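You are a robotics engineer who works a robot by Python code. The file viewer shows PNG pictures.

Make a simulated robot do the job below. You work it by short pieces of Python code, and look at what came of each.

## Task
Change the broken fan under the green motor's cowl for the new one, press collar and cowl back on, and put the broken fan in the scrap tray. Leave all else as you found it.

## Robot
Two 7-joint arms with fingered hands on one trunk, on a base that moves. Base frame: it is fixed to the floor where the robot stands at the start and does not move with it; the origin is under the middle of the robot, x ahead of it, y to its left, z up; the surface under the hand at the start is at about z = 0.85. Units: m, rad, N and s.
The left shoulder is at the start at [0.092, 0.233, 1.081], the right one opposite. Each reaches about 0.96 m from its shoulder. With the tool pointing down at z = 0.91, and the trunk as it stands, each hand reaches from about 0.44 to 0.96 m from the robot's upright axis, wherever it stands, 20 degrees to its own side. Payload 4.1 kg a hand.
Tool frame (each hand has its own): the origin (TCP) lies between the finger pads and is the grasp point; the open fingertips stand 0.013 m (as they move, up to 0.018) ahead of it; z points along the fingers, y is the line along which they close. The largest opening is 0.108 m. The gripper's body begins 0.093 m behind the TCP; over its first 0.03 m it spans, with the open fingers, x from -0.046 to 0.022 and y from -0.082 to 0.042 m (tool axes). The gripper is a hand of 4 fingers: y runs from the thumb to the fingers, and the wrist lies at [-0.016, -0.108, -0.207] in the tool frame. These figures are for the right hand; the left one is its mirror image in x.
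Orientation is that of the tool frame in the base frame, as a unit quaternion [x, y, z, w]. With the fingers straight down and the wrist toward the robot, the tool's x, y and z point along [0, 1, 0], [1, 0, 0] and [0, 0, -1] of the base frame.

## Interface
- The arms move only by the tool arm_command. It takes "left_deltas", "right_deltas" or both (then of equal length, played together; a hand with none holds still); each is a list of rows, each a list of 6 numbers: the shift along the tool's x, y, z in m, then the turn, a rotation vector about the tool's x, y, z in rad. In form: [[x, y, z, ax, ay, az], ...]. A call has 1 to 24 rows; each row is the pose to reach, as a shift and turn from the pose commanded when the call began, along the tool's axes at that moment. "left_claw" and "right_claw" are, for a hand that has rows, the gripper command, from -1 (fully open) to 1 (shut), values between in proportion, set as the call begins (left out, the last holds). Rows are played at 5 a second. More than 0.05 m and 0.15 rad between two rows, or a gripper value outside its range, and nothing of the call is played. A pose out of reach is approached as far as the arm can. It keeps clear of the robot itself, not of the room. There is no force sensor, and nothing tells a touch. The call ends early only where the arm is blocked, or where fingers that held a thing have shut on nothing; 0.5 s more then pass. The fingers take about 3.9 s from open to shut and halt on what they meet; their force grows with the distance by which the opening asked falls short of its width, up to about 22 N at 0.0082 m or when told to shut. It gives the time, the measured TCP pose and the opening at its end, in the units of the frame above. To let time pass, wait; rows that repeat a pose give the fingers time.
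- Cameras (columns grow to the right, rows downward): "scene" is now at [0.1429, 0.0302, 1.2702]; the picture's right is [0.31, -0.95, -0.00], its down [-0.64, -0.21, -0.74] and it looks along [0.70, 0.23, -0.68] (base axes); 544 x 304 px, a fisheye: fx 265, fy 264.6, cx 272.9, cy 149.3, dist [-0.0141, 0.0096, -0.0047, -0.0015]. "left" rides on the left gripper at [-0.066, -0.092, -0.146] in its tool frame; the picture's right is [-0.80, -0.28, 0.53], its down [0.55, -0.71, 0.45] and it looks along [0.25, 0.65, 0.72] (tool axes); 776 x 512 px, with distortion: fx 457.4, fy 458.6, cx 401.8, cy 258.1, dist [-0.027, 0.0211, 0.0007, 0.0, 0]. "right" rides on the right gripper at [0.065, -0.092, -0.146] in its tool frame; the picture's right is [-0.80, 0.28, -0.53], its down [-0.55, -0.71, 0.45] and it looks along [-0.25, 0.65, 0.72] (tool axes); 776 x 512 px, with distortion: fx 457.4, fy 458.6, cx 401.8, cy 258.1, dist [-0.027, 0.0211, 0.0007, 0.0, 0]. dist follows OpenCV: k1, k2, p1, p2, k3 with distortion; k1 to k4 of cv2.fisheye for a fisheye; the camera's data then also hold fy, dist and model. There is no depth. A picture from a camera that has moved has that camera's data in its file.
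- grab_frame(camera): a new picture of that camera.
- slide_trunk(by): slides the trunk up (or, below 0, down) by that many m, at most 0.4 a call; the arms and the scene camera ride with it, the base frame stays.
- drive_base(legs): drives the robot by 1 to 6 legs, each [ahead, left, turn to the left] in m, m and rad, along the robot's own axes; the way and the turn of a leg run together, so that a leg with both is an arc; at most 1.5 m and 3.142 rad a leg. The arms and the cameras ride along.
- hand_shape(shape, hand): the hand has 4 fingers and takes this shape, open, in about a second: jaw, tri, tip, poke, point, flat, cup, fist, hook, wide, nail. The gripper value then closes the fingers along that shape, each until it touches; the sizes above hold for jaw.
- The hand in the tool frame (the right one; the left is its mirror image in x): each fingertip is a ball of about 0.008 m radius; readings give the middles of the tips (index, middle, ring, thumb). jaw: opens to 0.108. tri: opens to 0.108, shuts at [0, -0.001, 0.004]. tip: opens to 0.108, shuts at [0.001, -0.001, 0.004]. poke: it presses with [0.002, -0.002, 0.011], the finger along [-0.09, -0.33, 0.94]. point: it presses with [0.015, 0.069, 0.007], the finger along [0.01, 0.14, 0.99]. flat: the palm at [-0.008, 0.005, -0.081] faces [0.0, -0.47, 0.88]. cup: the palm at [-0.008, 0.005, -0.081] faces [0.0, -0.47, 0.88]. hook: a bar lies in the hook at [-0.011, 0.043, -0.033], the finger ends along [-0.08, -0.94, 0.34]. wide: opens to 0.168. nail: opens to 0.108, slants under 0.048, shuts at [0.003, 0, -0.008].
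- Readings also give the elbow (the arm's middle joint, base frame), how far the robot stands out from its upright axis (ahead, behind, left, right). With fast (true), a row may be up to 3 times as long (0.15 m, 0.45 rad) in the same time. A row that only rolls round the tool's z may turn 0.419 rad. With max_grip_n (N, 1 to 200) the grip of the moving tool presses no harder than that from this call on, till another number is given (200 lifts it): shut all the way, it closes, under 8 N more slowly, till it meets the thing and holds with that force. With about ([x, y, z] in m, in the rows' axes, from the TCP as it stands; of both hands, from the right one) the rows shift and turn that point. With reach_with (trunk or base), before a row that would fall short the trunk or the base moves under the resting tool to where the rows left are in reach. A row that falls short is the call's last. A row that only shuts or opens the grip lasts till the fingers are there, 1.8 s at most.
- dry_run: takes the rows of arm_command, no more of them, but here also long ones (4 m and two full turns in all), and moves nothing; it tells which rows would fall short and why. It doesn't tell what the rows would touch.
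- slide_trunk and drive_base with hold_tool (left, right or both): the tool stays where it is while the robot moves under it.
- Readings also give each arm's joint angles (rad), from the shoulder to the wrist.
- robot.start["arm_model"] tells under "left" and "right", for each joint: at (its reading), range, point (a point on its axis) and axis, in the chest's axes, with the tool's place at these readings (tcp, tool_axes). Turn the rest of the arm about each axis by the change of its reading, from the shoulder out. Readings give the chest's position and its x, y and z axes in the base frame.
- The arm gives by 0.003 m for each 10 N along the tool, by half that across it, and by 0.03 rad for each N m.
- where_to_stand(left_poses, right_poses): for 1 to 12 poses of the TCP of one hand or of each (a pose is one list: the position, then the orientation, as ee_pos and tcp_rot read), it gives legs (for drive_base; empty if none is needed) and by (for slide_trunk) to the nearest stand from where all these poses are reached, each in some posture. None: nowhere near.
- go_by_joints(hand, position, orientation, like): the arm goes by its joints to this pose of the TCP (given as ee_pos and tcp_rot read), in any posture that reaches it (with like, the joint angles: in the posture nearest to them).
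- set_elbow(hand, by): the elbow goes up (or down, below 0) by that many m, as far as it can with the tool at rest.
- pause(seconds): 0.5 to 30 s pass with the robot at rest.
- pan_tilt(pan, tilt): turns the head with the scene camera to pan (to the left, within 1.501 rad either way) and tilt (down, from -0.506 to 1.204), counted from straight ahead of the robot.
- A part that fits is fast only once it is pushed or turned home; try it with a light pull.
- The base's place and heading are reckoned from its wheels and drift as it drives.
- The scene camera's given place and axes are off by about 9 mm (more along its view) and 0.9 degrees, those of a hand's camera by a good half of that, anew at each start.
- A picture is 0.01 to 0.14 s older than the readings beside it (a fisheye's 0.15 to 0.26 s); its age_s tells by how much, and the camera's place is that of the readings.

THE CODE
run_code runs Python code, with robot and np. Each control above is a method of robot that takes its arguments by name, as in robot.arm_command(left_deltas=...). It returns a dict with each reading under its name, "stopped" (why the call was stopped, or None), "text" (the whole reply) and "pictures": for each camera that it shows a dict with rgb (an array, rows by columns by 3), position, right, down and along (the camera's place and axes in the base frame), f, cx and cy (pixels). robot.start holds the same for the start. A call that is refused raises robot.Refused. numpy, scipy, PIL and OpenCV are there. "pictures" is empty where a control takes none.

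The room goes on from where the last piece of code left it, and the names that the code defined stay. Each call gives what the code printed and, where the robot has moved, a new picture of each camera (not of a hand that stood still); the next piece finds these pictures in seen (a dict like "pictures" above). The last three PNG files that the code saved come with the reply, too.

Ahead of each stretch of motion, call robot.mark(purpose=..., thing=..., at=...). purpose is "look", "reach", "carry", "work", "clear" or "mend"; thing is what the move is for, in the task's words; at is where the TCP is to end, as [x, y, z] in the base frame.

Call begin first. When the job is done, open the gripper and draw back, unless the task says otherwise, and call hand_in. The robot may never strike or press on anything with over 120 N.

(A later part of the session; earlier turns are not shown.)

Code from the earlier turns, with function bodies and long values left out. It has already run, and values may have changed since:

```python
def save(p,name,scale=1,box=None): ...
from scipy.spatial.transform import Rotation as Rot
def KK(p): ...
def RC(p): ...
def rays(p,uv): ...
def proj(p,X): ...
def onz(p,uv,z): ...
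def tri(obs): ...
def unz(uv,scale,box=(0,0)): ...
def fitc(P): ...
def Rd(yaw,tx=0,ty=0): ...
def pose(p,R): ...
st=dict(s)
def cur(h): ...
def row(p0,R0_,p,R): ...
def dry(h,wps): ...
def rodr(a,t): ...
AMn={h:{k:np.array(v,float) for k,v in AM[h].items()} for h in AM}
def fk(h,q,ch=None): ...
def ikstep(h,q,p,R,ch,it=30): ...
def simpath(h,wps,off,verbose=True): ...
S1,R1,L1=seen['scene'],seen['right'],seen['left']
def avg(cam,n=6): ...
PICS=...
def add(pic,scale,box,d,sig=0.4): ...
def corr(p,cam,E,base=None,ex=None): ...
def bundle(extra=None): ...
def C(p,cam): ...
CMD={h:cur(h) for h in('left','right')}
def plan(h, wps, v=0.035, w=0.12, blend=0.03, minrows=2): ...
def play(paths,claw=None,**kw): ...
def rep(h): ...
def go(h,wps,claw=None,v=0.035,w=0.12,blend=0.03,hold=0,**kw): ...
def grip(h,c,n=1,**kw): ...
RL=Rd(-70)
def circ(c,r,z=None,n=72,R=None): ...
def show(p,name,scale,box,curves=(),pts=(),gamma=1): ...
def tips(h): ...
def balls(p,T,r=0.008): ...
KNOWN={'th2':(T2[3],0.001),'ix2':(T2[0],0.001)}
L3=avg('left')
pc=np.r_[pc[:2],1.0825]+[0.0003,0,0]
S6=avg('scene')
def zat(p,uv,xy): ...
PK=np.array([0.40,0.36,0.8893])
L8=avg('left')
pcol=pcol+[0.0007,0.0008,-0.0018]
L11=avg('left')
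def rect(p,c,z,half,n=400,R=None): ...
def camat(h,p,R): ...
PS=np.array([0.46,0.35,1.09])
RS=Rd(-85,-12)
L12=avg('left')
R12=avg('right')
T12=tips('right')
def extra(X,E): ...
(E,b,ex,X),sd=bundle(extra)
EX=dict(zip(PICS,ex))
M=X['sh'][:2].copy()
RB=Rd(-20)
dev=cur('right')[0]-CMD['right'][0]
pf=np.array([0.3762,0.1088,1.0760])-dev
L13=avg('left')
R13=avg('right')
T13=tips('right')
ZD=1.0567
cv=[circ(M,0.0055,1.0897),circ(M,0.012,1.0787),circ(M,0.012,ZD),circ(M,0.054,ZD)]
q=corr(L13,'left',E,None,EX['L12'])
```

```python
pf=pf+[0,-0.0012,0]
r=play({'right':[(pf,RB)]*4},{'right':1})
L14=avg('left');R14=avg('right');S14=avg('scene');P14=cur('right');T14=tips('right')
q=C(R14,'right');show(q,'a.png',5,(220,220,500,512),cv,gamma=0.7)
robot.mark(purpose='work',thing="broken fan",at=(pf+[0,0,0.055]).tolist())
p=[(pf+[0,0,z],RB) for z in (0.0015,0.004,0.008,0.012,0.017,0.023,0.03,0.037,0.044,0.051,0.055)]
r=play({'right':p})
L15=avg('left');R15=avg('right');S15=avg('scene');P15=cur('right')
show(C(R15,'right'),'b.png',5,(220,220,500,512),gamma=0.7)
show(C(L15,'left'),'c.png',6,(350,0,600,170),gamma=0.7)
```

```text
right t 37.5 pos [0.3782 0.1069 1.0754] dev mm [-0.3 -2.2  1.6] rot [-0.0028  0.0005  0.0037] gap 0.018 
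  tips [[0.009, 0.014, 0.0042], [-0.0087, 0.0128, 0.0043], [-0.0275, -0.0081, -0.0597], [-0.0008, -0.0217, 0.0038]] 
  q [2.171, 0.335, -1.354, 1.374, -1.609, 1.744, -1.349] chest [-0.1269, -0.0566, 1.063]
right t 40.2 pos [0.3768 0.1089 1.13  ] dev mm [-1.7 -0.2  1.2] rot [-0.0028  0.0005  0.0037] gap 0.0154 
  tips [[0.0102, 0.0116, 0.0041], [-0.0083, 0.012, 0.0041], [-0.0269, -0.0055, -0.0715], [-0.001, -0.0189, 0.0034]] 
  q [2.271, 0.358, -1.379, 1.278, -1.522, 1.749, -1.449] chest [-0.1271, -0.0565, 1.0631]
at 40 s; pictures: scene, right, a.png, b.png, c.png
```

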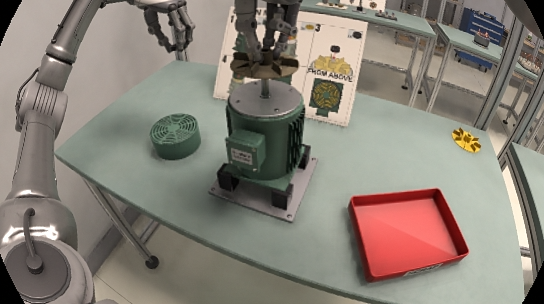

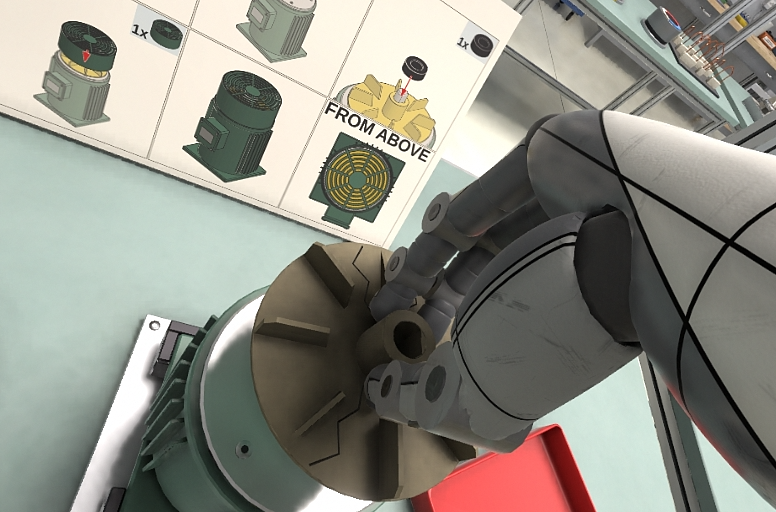

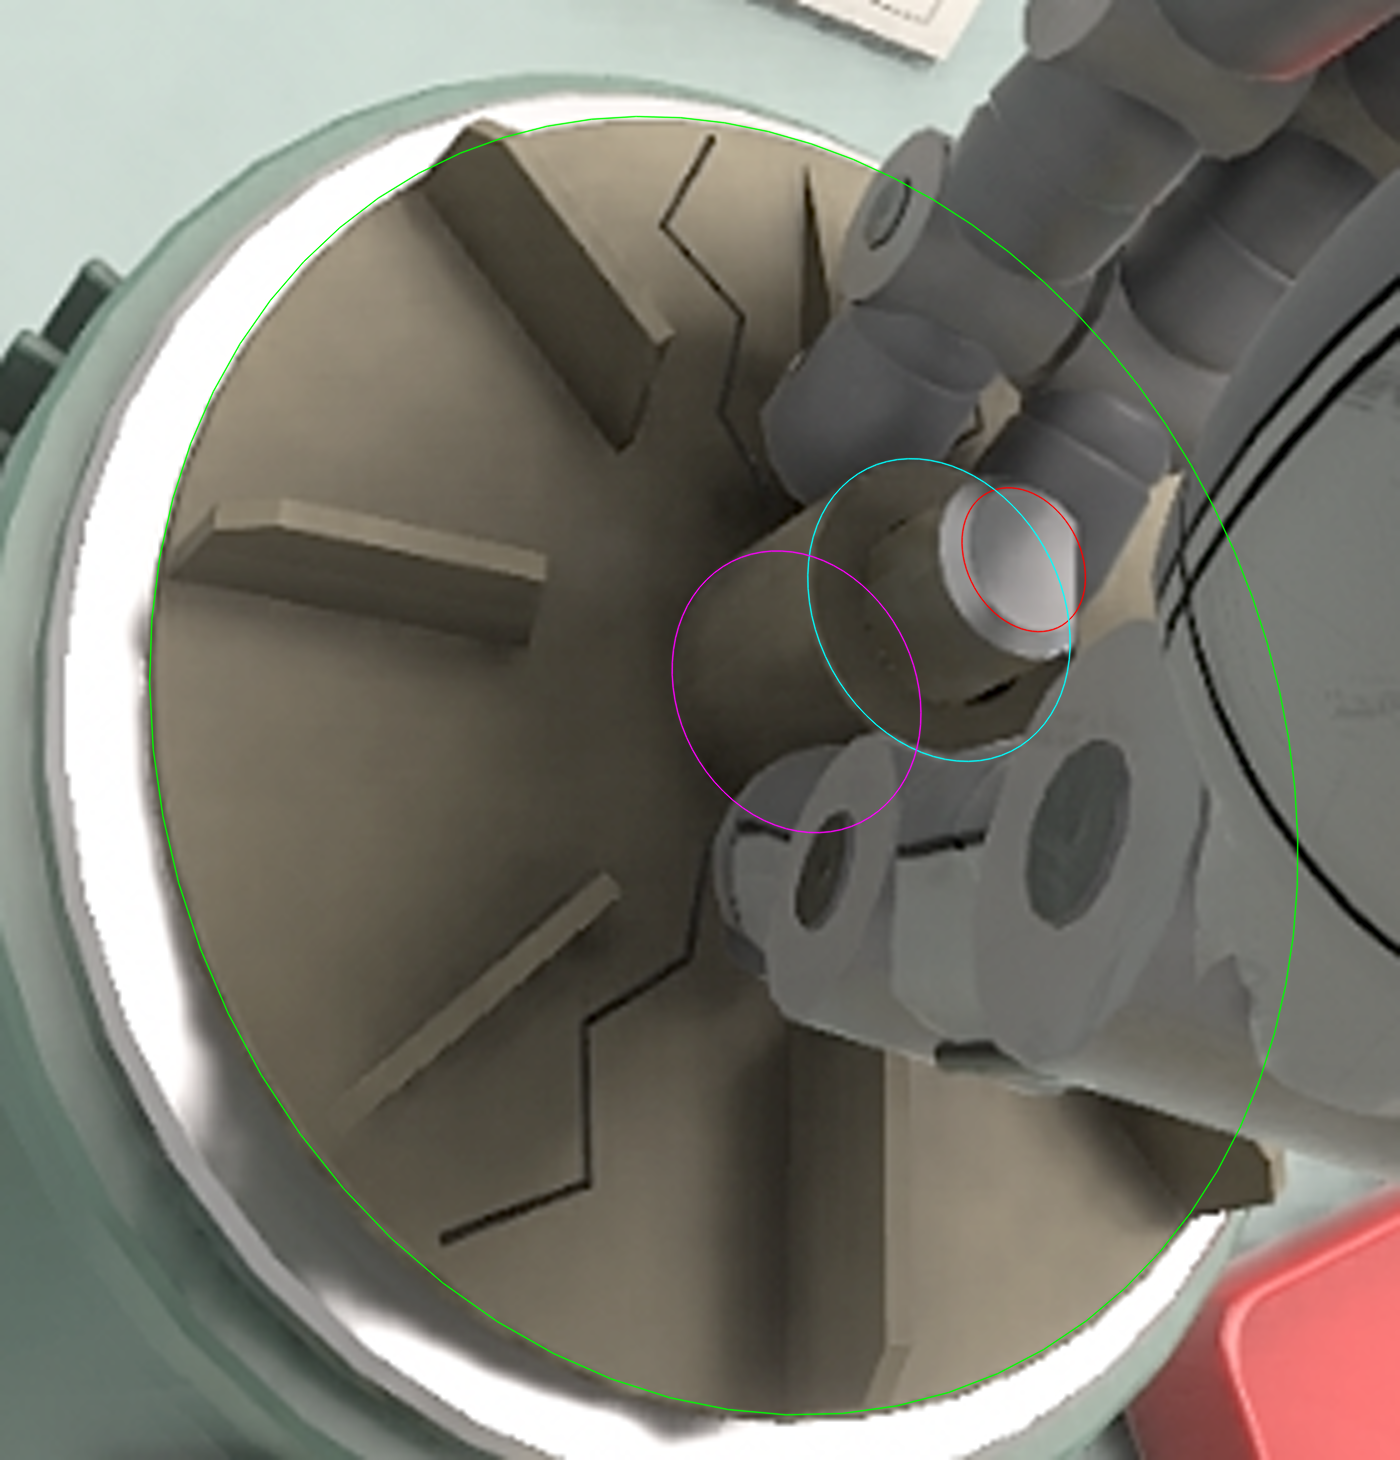

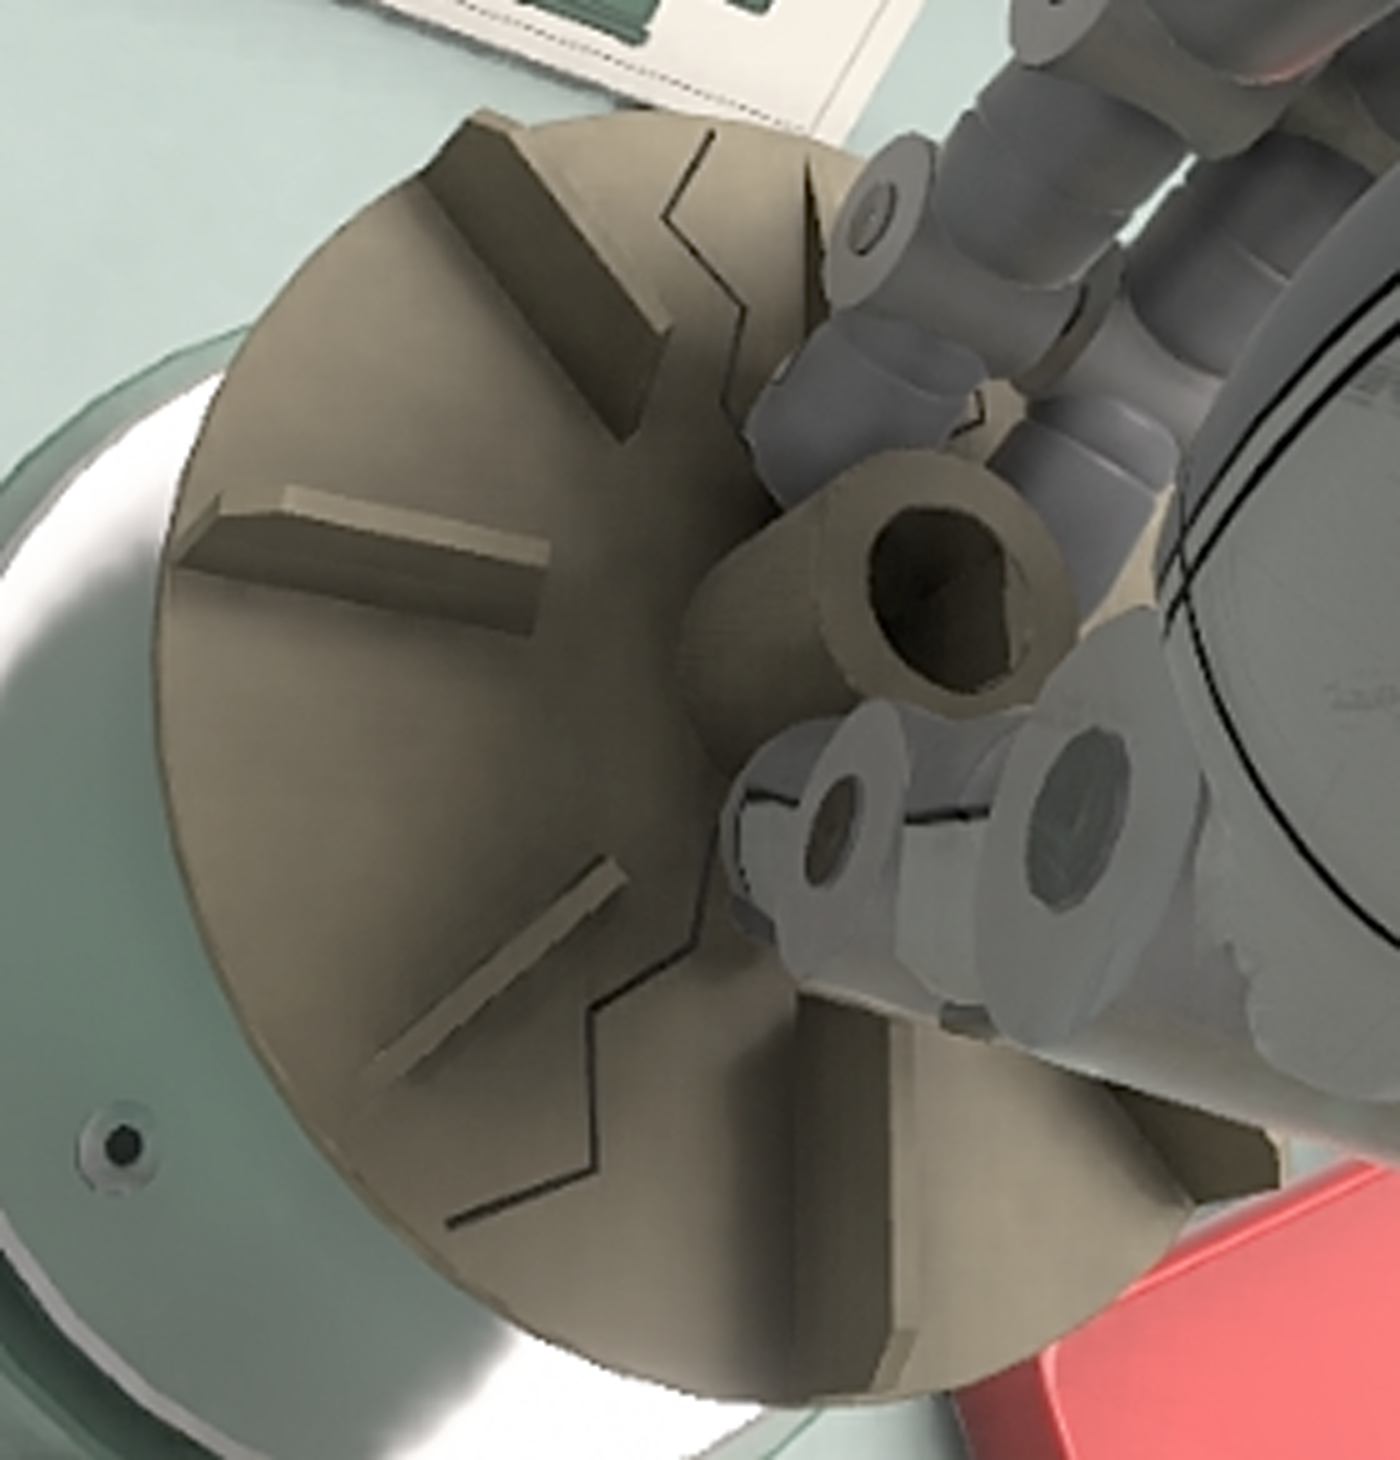

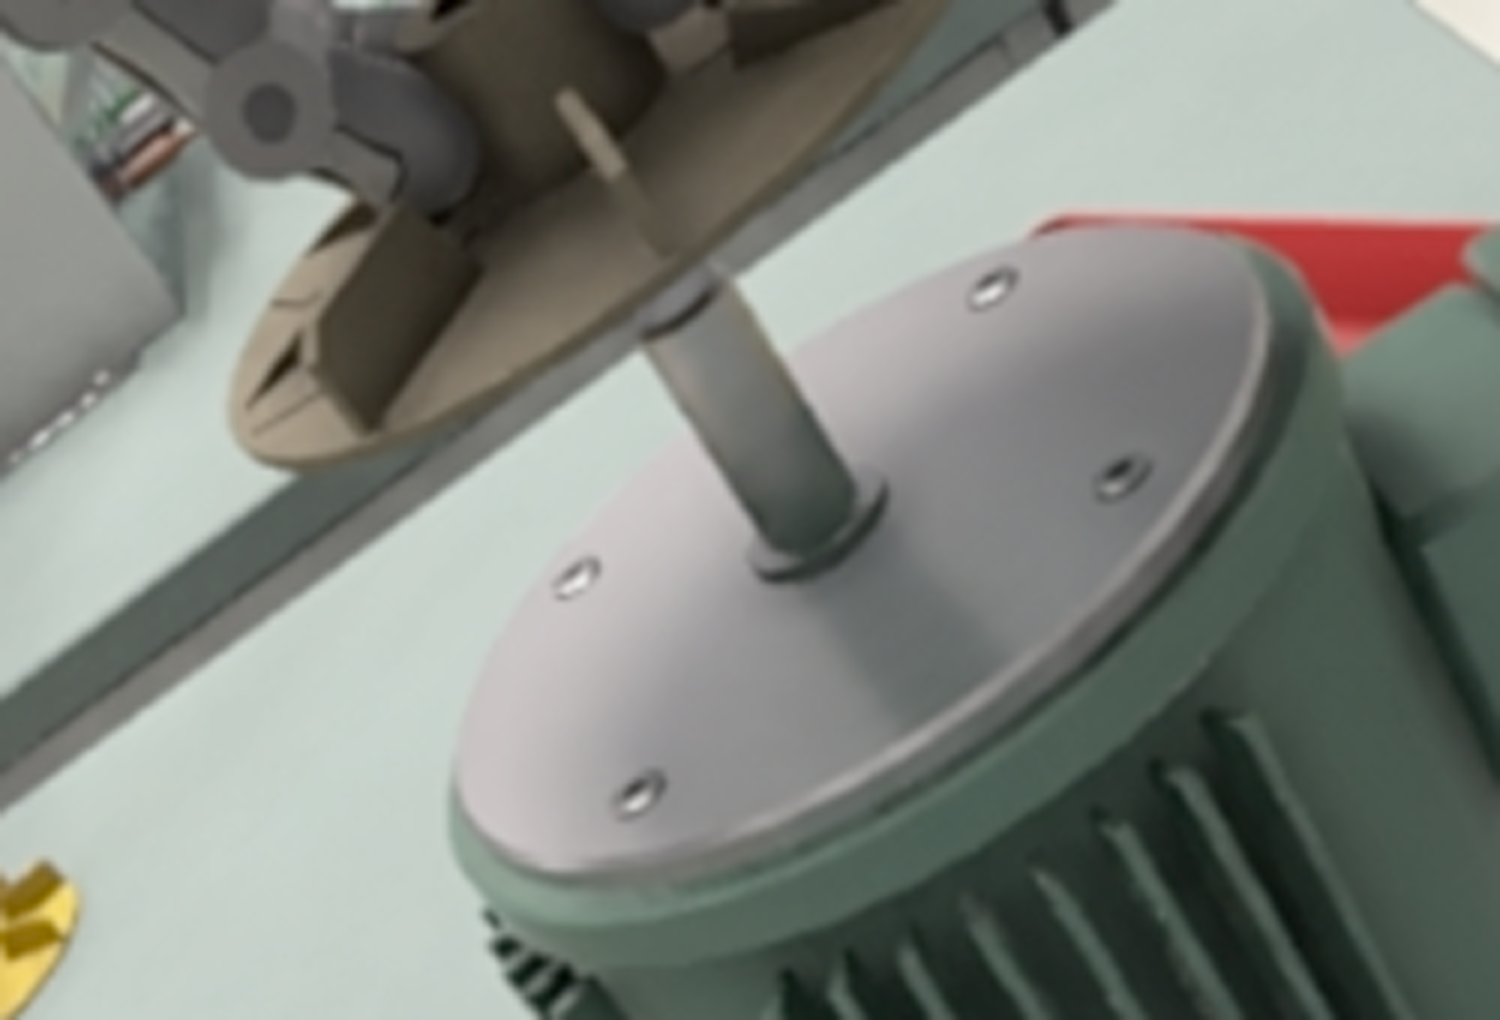

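```python
qa,qb=C(L11,'left'),C(S1,'scene')
TC=[tri([(qa,a_),(qb,b_)]) for a_,b_ in (([584,24],[468,251]),([723,110],[367,278]),([560,233],[350,195]),([467,117],[438,187]))]
for t in TC: print(t)
TR=np.mean([t[0] for t in TC],0);print(TR)
for y in (10,20,30,40):
    w_=[([0.385,-0.08,1.135],Rd(y/2-10)),([TR[0]+0.015,TR[1],1.0],Rd(y)),([TR[0]+0.015,TR[1],0.872],Rd(y))]
    print(y,dry('right',w_))
save(S15,'a.png',8,(340,175,480,290))
```

```text
(array([ 0.2735, -0.3303,  0.8824]), [np.float64(0.0017155870638004525), np.float64(0.001715587063800604)])
(array([ 0.1926, -0.1301,  0.8831]), [np.float64(0.004578366338967381), np.float64(0.00457836633896742)])
(array([ 0.3496, -0.0697,  0.8799]), [np.float64(0.004590143586044681), np.float64(0.0045901435860446925)])
(array([ 0.4299, -0.2737,  0.8781]), [np.float64(0.0027645996392084513), np.float64(0.0027645996392086044)])
[ 0.3114 -0.201   0.8809]
10 every row is in reach
20 every row is in reach
30 every row is in reach
40 every row is in reach
at 40 s; pictures: scene, a.png
```

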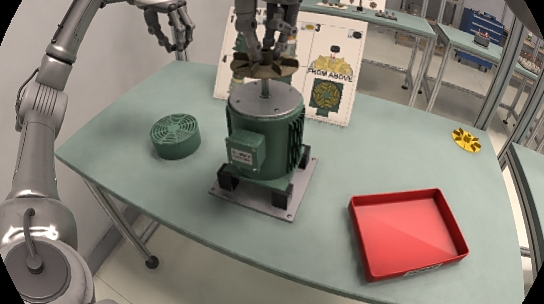

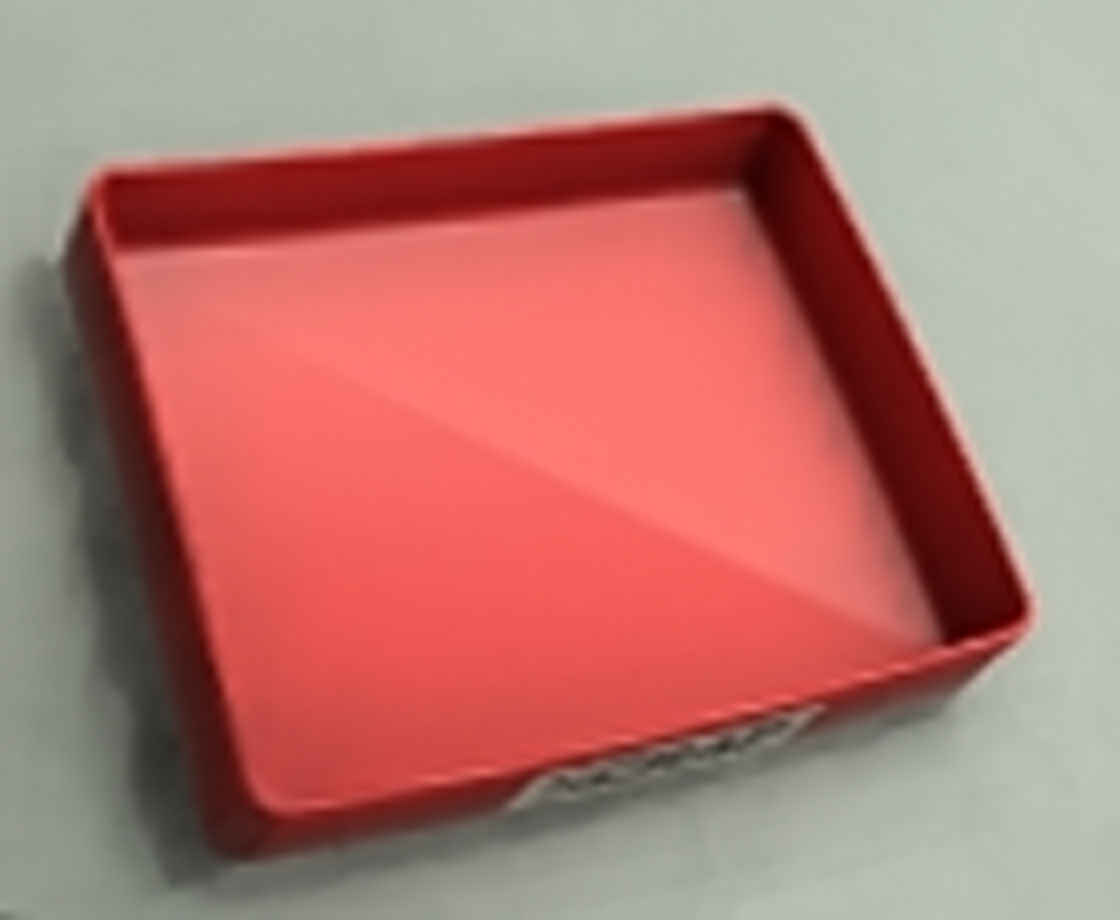

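```python
PT=np.array([0.325,-0.201,0.8725]);RT=Rd(12)
print(dry('right',[(PT+[0,0,.1],RT),(PT,RT)]))
robot.mark(purpose='carry',thing="broken fan",at=PT.tolist())
p=plan('right',[([0.372,-0.10,1.135],Rd(-3)),([PT[0],PT[1],1.0],RT),(PT+[0,0,0.008],RT)],v=0.04,blend=0.06)
p+=[(PT+[0,0,0.0025],RT),(PT,RT)]
r=play({'right':p})
```

```text
every row is in reach
right t 44.1 pos [ 0.3226 -0.2029  0.8752] dev mm [-2.4 -1.9  2.7] rot [-0.0059  0.0022  0.0003] gap 0.0143 
  tips [[0.0084, 0.0134, 0.0041], [-0.0111, 0.0124, 0.0038], [-0.0269, -0.0055, -0.0715], [-0.001, -0.0176, 0.0036]] 
  q [1.595, 1.216, -1.405, 2.417, -2.059, 1.264, -1.674] chest [-0.1271, -0.0586, 1.0623]
at 44 s; pictures: scene, right
```

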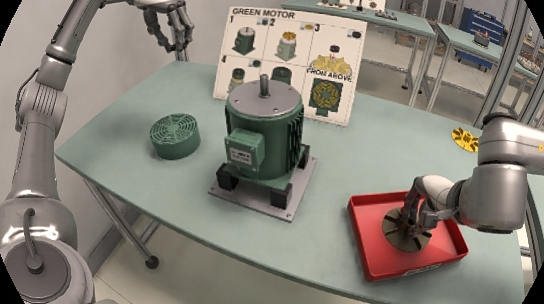

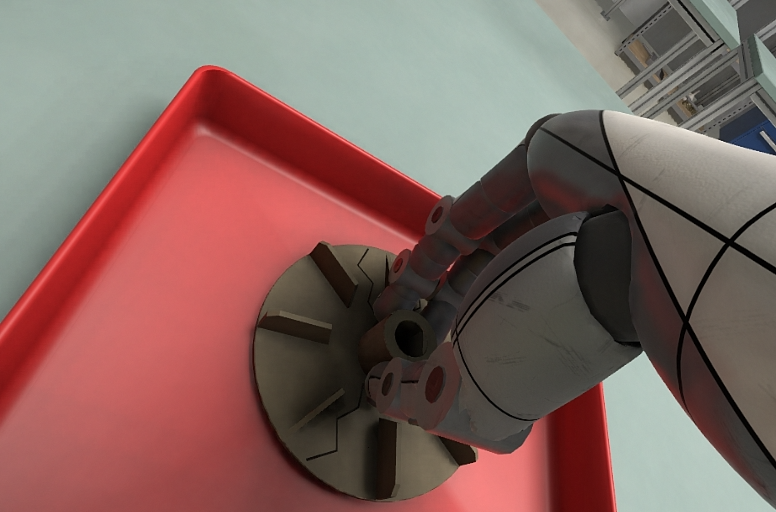

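```python
R16=avg('right',3);S16=avg('scene');L16=avg('left')
print(onz(C(L3,'left'),unz([420,410],14,(280,90)),0.874),onz(C(R12,'right'),unz([566,382],14,(605,345)),0.874))
F=np.array([0.7005,-0.436])
for y in (-5,0,4,8,12,16):
    print(y,dry('right',[(PT+[0,0,0.07],RT),([*F,0.95],Rd(y)),([*F,0.87],Rd(y)),([*F,0.95],Rd(y)),([0.5,-0.15,1.14],Rd(y-30)),([*M,1.14],Rd(y-66)),([*M,1.07],Rd(y-66))]))
```

```text
[[ 0.7015 -0.4374  0.874 ]] [[ 0.7027 -0.4374  0.874 ]]
-5 right hand would fall short: row 6, 7 (row 6: the arm would meet the robot's body; short by 0.048 m and 0.105 rad; the last pose is in reach with the trunk moved by 0.05 m; with reach_with the robot looks for a place from which the rows are in reach)
0 right hand would fall short: row 4, 6, 7 (row 4: joint 7 at its end (1 is at the shoulder); short by 0.02 m and 0.0 rad; another posture of the arm reaches the last pose; with reach_with the robot looks for a place from which the rows are in reach)
4 right hand would fall short: row 2, 3, 4, 6, 7 (row 2: joint 7 at its end (1 is at the shoulder); short by 0.03 m and 0.0 rad; another posture of the arm reaches the last pose; with reach_with the robot looks for a place from which the rows are in reach)
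8 right hand would fall short: row 2, 3, 4, 6, 7 (row 2: joint 7 at its end (1 is at the shoulder); short by 0.057 m and 0.0 rad; another posture of the arm reaches the last pose; with reach_with the robot looks for a place from which the rows are in reach)
12 right hand would fall short: row 2, 3, 4, 5, 6 (row 2: joint 7 at its end (1 is at the shoulder); short by 0.083 m and 0.0 rad; another posture of the arm reaches the last pose; with reach_with the robot looks for a place from which the rows are in reach)
16 right hand would fall short: row 2, 3, 4, 5 (row 2: joint 7 at its end (1 is at the shoulder); short by 0.107 m and 0.017 rad; another posture of the arm reaches the last pose; with reach_with the robot looks for a place from which the rows are in reach)
at 44 s; pictures: scene
```

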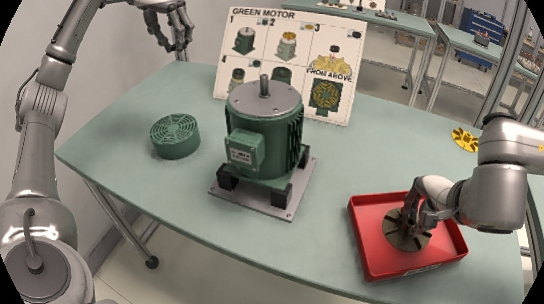

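```python
rng=np.random.default_rng(0)
def iks(h,p,R,ch,n=60):
    m=AMn[h];lo,hi=m['range'].T;out=[];Rm=R.as_matrix();p=np.array(p,float)
    for k in range(n):
        q=rng.uniform(lo,hi)
        for it in range(40):
            P,T,pts,axs=fk(h,q,ch)
            e=np.r_[p-P,0.3*Rot.from_matrix(Rm@T.T).as_rotvec()]
            if np.linalg.norm(e)<3e-4: out.append((q,pts[3]));break
            J=np.r_[np.cross(axs,P-pts).T,0.3*axs.T]
            q=np.clip(q+np.clip(J.T@np.linalg.solve(J@J.T+1e-4*np.eye(6),e),-.4,.4),lo,hi)
    return out
ch=np.array(st['chest position'])
for y in (8,18,28):
    o=iks('right',[*F,0.872],Rd(y),ch,80)
    print('yaw',y,len(o))
    for q,el in sorted(o,key=lambda t:(t[0][5]>0,t[1][2]))[::2]: print('   ',q.round(2),el.round(2))
```

```text
yaw 8 37
    [ 1.03  0.44  0.09  1.09  0.42 -1.5  -0.09] [ 0.3  -0.4   0.93]
    [ 1.05  0.38  0.21  1.07  0.31 -1.52 -0.17] [ 0.3  -0.38  0.93]
    [ 1.14  0.24  0.52  1.01  0.02 -1.53 -0.36] [ 0.32 -0.33  0.94]
    [ 1.22  0.17  0.73  0.97 -0.17 -1.5  -0.47] [ 0.33 -0.3   0.96]
    [ 1.05  0.81 -0.57  1.2   0.96 -1.25  0.26] [ 0.27 -0.5   0.98]
    [ 1.08  0.86 -0.69  1.21  1.04 -1.19  0.3 ] [ 0.27 -0.51  1.  ]
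    [ 1.27  1.02 -1.16  1.24  1.31 -0.95  0.42] [ 0.26 -0.54  1.07]
    [ 1.4   1.05 -1.42  1.25  1.43 -0.83  0.46] [ 0.26 -0.53  1.11]
    [ 1.59  1.05 -1.78  1.25  1.63 -0.65  0.47] [ 0.26 -0.52  1.15]
    [ 1.8   0.96 -2.18  1.23  1.98 -0.46  0.36] [ 0.28 -0.48  1.2 ]
    [ 1.03  0.47  0.45  0.93 -2.86  1.48  2.7 ] [ 0.3  -0.42  0.94]
    [ 1.03  0.47  0.45  0.93 -2.86  1.48  2.7 ] [ 0.3  -0.42  0.94]
    [ 1.02  0.53  0.32  0.91 -2.74  1.45  2.76] [ 0.29 -0.44  0.94]
    [1.17 0.2  1.05 1.07 2.86 1.53 2.35] [ 0.32 -0.32  0.94]
    [1.41 0.07 1.57 1.17 2.44 1.4  2.06] [ 0.34 -0.26  1.01]
    [1.49 0.06 1.72 1.19 2.34 1.35 1.99] [ 0.34 -0.25  1.03]
    [ 1.63  1.   -2.05  0.85 -0.78  0.62  2.91] [ 0.27 -0.51  1.15]
    [1.88 0.28 2.57 1.24 1.76 0.85 1.69] [ 0.33 -0.27  1.18]
    [ 1.81  0.92 -2.57  0.98 -0.13  0.45  2.59] [ 0.28 -0.47  1.2 ]
yaw 18 34
    [ 1.06  0.45  0.14  1.03  0.51 -1.52 -0.3 ] [ 0.3  -0.4   0.94]
    [ 1.03  0.67 -0.26  1.1   0.87 -1.38 -0.09] [ 0.28 -0.47  0.96]
    [ 1.04  0.73 -0.39  1.12  0.97 -1.32 -0.04] [ 0.28 -0.48  0.97]
    [ 1.27  0.2   0.82  0.89 -0.14 -1.53 -0.67] [ 0.33 -0.31  0.98]
    [ 1.09  0.84 -0.62  1.14  1.14 -1.2   0.04] [ 0.27 -0.51  1.  ]
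    [ 1.21  0.97 -0.99  1.17  1.38 -1.01  0.12] [ 0.26 -0.53  1.05]
    [ 1.7   0.23  2.04  0.72 -1.21 -1.16 -1.03] [ 0.34 -0.28  1.12]
    [ 1.82  0.35  2.57  0.7  -1.71 -0.96 -1.05] [ 0.34 -0.3   1.16]
    [ 1.68  1.   -1.93  1.15  2.04 -0.59  0.02] [ 0.27 -0.5   1.17]
    [ 1.87  0.82 -2.44  0.99  2.84 -0.51 -0.43] [ 0.3  -0.43  1.21]
    [ 1.07  0.46  0.56  0.85 -2.86  1.5   2.47] [ 0.3  -0.41  0.95]
    [ 1.05  0.59  0.24  0.79 -2.56  1.41  2.59] [ 0.29 -0.45  0.96]
    [1.33 0.15 1.43 1.05 2.61 1.51 2.  ] [ 0.33 -0.29  0.99]
    [1.68 0.17 2.13 1.14 2.07 1.23 1.69] [ 0.34 -0.26  1.1 ]
    [ 1.67  0.97 -2.26  0.85 -0.33  0.61  2.47] [ 0.28 -0.5   1.16]
    [1.85 0.32 2.55 1.16 1.74 0.97 1.58] [ 0.34 -0.29  1.17]
    [ 1.78  0.92 -2.57  0.94  0.08  0.53  2.26] [ 0.28 -0.48  1.19]
yaw 28 43
    [ 1.07  0.56 -0.02  0.97  0.77 -1.48 -0.41] [ 0.3  -0.43  0.96]
    [ 1.09  0.77 -0.46  1.03  1.16 -1.29 -0.24] [ 0.28 -0.49  0.99]
    [ 1.29  0.97 -1.09  1.07  1.62 -0.99 -0.17] [ 0.27 -0.52  1.07]
    [ 1.59  0.25  1.72  0.63 -0.88 -1.35 -1.1 ] [ 0.35 -0.3   1.09]
    [ 1.4   1.   -1.35  1.06  1.8  -0.87 -0.2 ] [ 0.27 -0.52  1.1 ]
    [ 1.77  0.4   2.57  0.58 -1.7  -1.08 -1.16] [ 0.34 -0.33  1.15]
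    [ 1.12  0.47  0.64  0.73 -2.86  1.52  2.25] [ 0.31 -0.41  0.97]
    [ 1.11  0.52  0.49  0.7  -2.71  1.48  2.3 ] [ 0.3  -0.43  0.97]
    [1.25 0.28 1.21 0.87 2.86 1.58 1.99] [ 0.33 -0.35  0.98]
    [1.25 0.28 1.21 0.87 2.86 1.58 1.99] [ 0.33 -0.35  0.98]
    [ 1.12  0.71 -0.09  0.61 -2.17  1.32  2.43] [ 0.29 -0.47  1.  ]
    [ 1.14  0.76 -0.31  0.59 -1.97  1.26  2.46] [ 0.29 -0.48  1.01]
    [1.41 0.2  1.6  0.96 2.5  1.53 1.8 ] [ 0.34 -0.3   1.02]
    [ 1.18  0.83 -0.6   0.58 -1.7   1.17  2.48] [ 0.28 -0.49  1.03]
    [ 1.24  0.88 -0.89  0.58 -1.45  1.09  2.48] [ 0.28 -0.5   1.05]
    [ 1.26  0.9  -0.98  0.58 -1.37  1.06  2.47] [ 0.28 -0.5   1.05]
    [1.63 0.22 2.09 1.03 2.09 1.34 1.6 ] [ 0.35 -0.29  1.09]
    [1.69 0.26 2.24 1.05 1.96 1.26 1.55] [ 0.34 -0.29  1.11]
    [ 1.56  0.96 -2.06  0.72 -0.37  0.77  2.27] [ 0.28 -0.5   1.13]
    [1.77 0.32 2.45 1.06 1.78 1.14 1.51] [ 0.34 -0.3   1.15]
    [ 1.71  0.92 -2.49  0.83  0.11  0.68  2.07] [ 0.29 -0.48  1.17]
    [ 1.74  0.9  -2.57  0.86  0.22  0.67  2.01] [ 0.29 -0.47  1.17]
at 44 s; pictures: none, as the robot has not moved
```

```python
F=np.array([0.702,-0.4374])
for dz in (0.05,0.08,0.12):
  for y in (-66,-72,-78):
    print(dz,y,dry('right',[(PT+[0,0,0.07],RT),([*F,0.87],Rd(-4)),([0.5,-0.15,1.14-dz],Rd(-35)),([*M,1.14-dz],Rd(y)),([*M,1.07-dz],Rd(y)),([*M,1.13-dz],Rd(y))]))
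for y in (-38,-48):
    o=iks('right',[*M,1.12],Rd(y),ch,50)
    print('yaw',y,len(o))
    for q,el in sorted(o,key=lambda t:(t[0][5]>0,t[1][2]))[::2]: print('   ',q.round(2),el.round(2))
```

```text
0.05 -66 right hand would fall short: row 4, 5, 6 (row 4: the arm would meet the robot's body; short by 0.023 m and 0.052 rad; the last pose is in reach with the trunk moved by 0.05 m; with reach_with the robot looks for a place from which the rows are in reach)
0.05 -72 right hand would fall short: row 4, 5, 6 (row 4: the arm would meet the robot's body; short by 0.033 m and 0.07 rad; the last pose is in reach with the trunk moved by 0.05 m; with reach_with the robot looks for a place from which the rows are in reach)
0.05 -78 right hand would fall short: row 4, 5, 6 (row 4: the arm would meet the robot's body; short by 0.045 m and 0.122 rad; the last pose is in reach with the trunk moved by 0.1 m; with reach_with the robot looks for a place from which the rows are in reach)
0.08 -66 right hand would fall short: row 4, 6 (row 4: the arm would meet the robot's body; short by 0.012 m and 0.017 rad; another posture of the arm reaches the last pose; with reach_with the robot looks for a place from which the rows are in reach)
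0.08 -72 right hand would fall short: row 4, 5, 6 (row 4: the arm would meet the robot's body; short by 0.025 m and 0.052 rad; the last pose is in reach with the trunk moved by 0.05 m; with reach_with the robot looks for a place from which the rows are in reach)
0.08 -78 right hand would fall short: row 4, 5, 6 (row 4: the arm would meet the robot's body; short by 0.037 m and 0.087 rad; the last pose is in reach with the trunk moved by 0.05 m; with reach_with the robot looks for a place from which the rows are in reach)
0.12 -66 every row is in reach
0.12 -72 right hand would fall short: row 4, 6 (row 4: the arm would meet the robot's body; short by 0.011 m and 0.017 rad; another posture of the arm reaches the last pose; with reach_with the robot looks for a place from which the rows are in reach)
0.12 -78 right hand would fall short: row 4, 5, 6 (row 4: the arm would meet the robot's body; short by 0.022 m and 0.052 rad; the last pose is in reach with the trunk moved by 0.05 m; with reach_with the robot looks for a place from which the rows are in reach)
yaw -38 12
    [ 2.18  0.26 -1.25  1.56  1.69 -2.01  2.35] [ 0.27 -0.18  1.3 ]
    [ 2.18  0.26 -1.25  1.56  1.69 -2.01  2.35] [ 0.27 -0.18  1.3 ]
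    [ 2.19  0.23 -1.26  1.13 -1.64  2.01 -1.23] [ 0.26 -0.17  1.3 ]
    [ 2.24  0.25 -1.36  1.13 -1.54  1.94 -1.23] [ 0.25 -0.17  1.31]
    [ 2.31  0.26 -1.49  1.13 -1.42  1.85 -1.24] [ 0.23 -0.17  1.33]
    [ 2.6   0.23 -1.98  1.17 -0.96  1.53 -1.36] [ 0.16 -0.14  1.39]
yaw -48 16
    [ 2.25  0.23 -1.33  1.47  1.81 -2.01  2.46] [ 0.25 -0.16  1.31]
    [ 2.25  0.23 -1.33  1.47  1.81 -2.01  2.46] [ 0.25 -0.16  1.31]
    [ 2.45  0.24 -1.59  1.45  2.02 -1.77  2.37] [ 0.2  -0.15  1.36]
    [ 2.26  0.2  -1.39  1.04 -1.49  2.01 -1.13] [ 0.24 -0.15  1.31]
    [ 2.26  0.2  -1.39  1.04 -1.49  2.01 -1.13] [ 0.24 -0.15  1.31]
    [ 2.27  0.2  -1.42  1.04 -1.47  1.99 -1.13] [ 0.24 -0.15  1.31]
    [ 2.55  0.19 -1.94  1.07 -0.98  1.68 -1.23] [ 0.17 -0.13  1.37]
    [ 2.58  0.18 -2.    1.08 -0.92  1.64 -1.25] [ 0.16 -0.12  1.38]
at 44 s; pictures: scene
```

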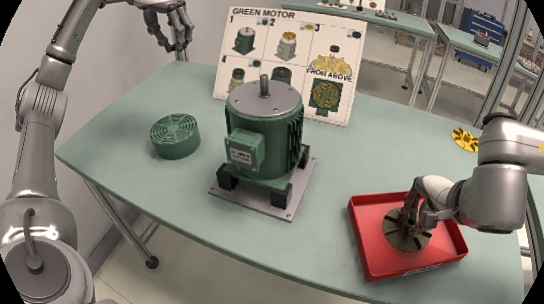

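```python
for dz in (0.16,0.20):
  for y in (-70,-76,-82):
    print(dz,y,dry('right',[(PT+[0,0,0.07],RT),([*F,0.87],Rd(-4)),([0.5,-0.15,1.135-dz],Rd(-35)),([*M,1.135-dz],Rd(y)),([*M,1.07-dz],Rd(y)),([*M,1.13-dz],Rd(y))]))
  d_=np.array([0,0,dz])
  print(dz,'left',dry('left',[(PS-d_,RS),(pcol+[0,0,0.04]-d_,RL),(pcol-d_,RL),(pcol+[0,0,0.04]-d_,RL),([0.39,0.3,1.15-dz],RL),(PK-d_,RL),([0.39,0.3,1.165-dz],RL),(pc+[0,0,0.085]-d_,RL),(pc-d_-[0,0,0.01],RL)]))
```

```text
0.16 -70 every row is in reach
0.16 -76 right hand would fall short: row 4 (row 4: the arm would meet the robot's body; short by 0.012 m and 0.035 rad; another posture of the arm reaches the last pose; with reach_with the robot looks for a place from which the rows are in reach)
0.16 -82 right hand would fall short: row 4, 5, 6 (row 4: the arm would meet the robot's body; short by 0.012 m and 0.035 rad; the last pose is in reach with the trunk moved by 0.05 m; with reach_with the robot looks for a place from which the rows are in reach)
0.16 left every row is in reach
0.2 -70 every row is in reach
0.2 -76 every row is in reach
0.2 -82 right hand would fall short: row 4 (row 4: the arm would meet the robot's body; short by 0.012 m and 0.035 rad; another posture of the arm reaches the last pose; with reach_with the robot looks for a place from which the rows are in reach)
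0.2 left every row is in reach
at 44 s; pictures: scene
```

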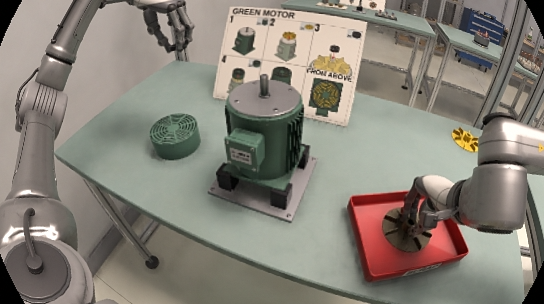

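```python
robot.mark(purpose='clear',thing="broken fan",at=(PT+[0,0,0.07]).tolist())
r=grip('right',1-2*0.029/0.108)
RF=Rd(-4)
robot.mark(purpose='reach',thing="new fan",at=[*F,0.872])
r=go('right',[(PT+[0,0,0.075],RT),([F[0]-0.04,F[1]+0.025,0.945],Rd(-3)),([F[0]+0.002,F[1],0.915],RF)],v=0.04,blend=0.035)
```

```text
right t 46.3 pos [ 0.3228 -0.2024  0.875 ] dev mm [-2.2 -1.4  2.5] rot [-0.0059  0.0022  0.0003] gap 0.0306 
  tips [[0.0102, 0.0217, 0.004], [-0.01, 0.0217, 0.0042], [-0.0275, -0.0067, -0.06], [-0.0005, -0.0222, 0.0035]] 
  q [1.595, 1.215, -1.405, 2.417, -2.061, 1.265, -1.672] chest [-0.1271, -0.0586, 1.0623]
right t 50.6 pos [ 0.7012 -0.4376  0.9175] dev mm [-2.8 -0.2  2.5] rot [-0.0028  0.0001 -0.0023] gap 0.0306 
  tips [[0.0102, 0.0217, 0.004], [-0.01, 0.0217, 0.0042], [-0.0275, -0.0067, -0.06], [-0.0005, -0.0222, 0.0035]] 
  q [1.463, 1.035, -1.351, 0.866, -1.58, 0.958, -2.894] chest [-0.1267, -0.0592, 1.0615]
at 51 s; pictures: scene, right
```

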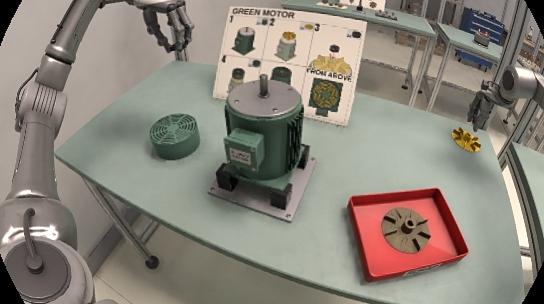

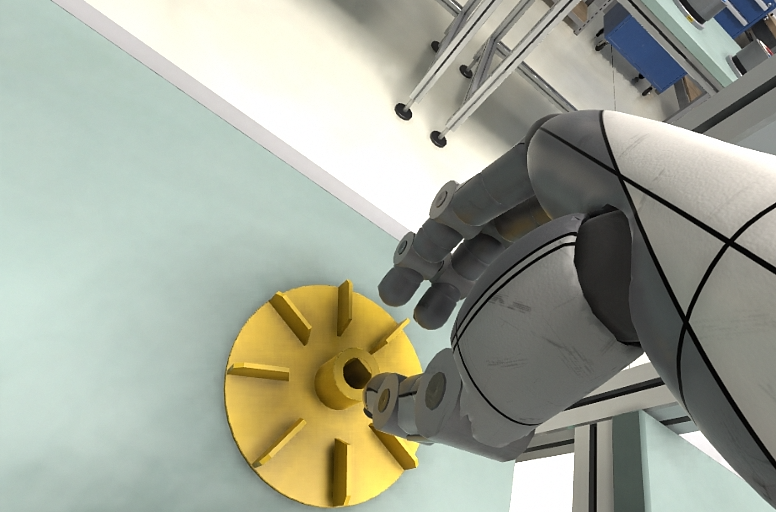

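```python
R17=avg('right');P17=cur('right');T17=tips('right')
q=C(R17,'right')
show(q,'a.png',6,(210,265,450,512))
F1=onz(q,[[356.5,372]],0.874)[0];print(F1)
save(np.hstack([rect(q,F1,0.874,0.02,300),(255*(rect(C(R15,'right'),M,1.0787+0.055,0.02,300)/255.)**0.6).astype(np.uint8),rect(corr(R12,'right',E,None,EX['R12']),M,1.0897,0.02,300)]),'b.png',2)
```

```text
[ 0.7014 -0.4369  0.874 ]
at 51 s; pictures: a.png, b.png
```

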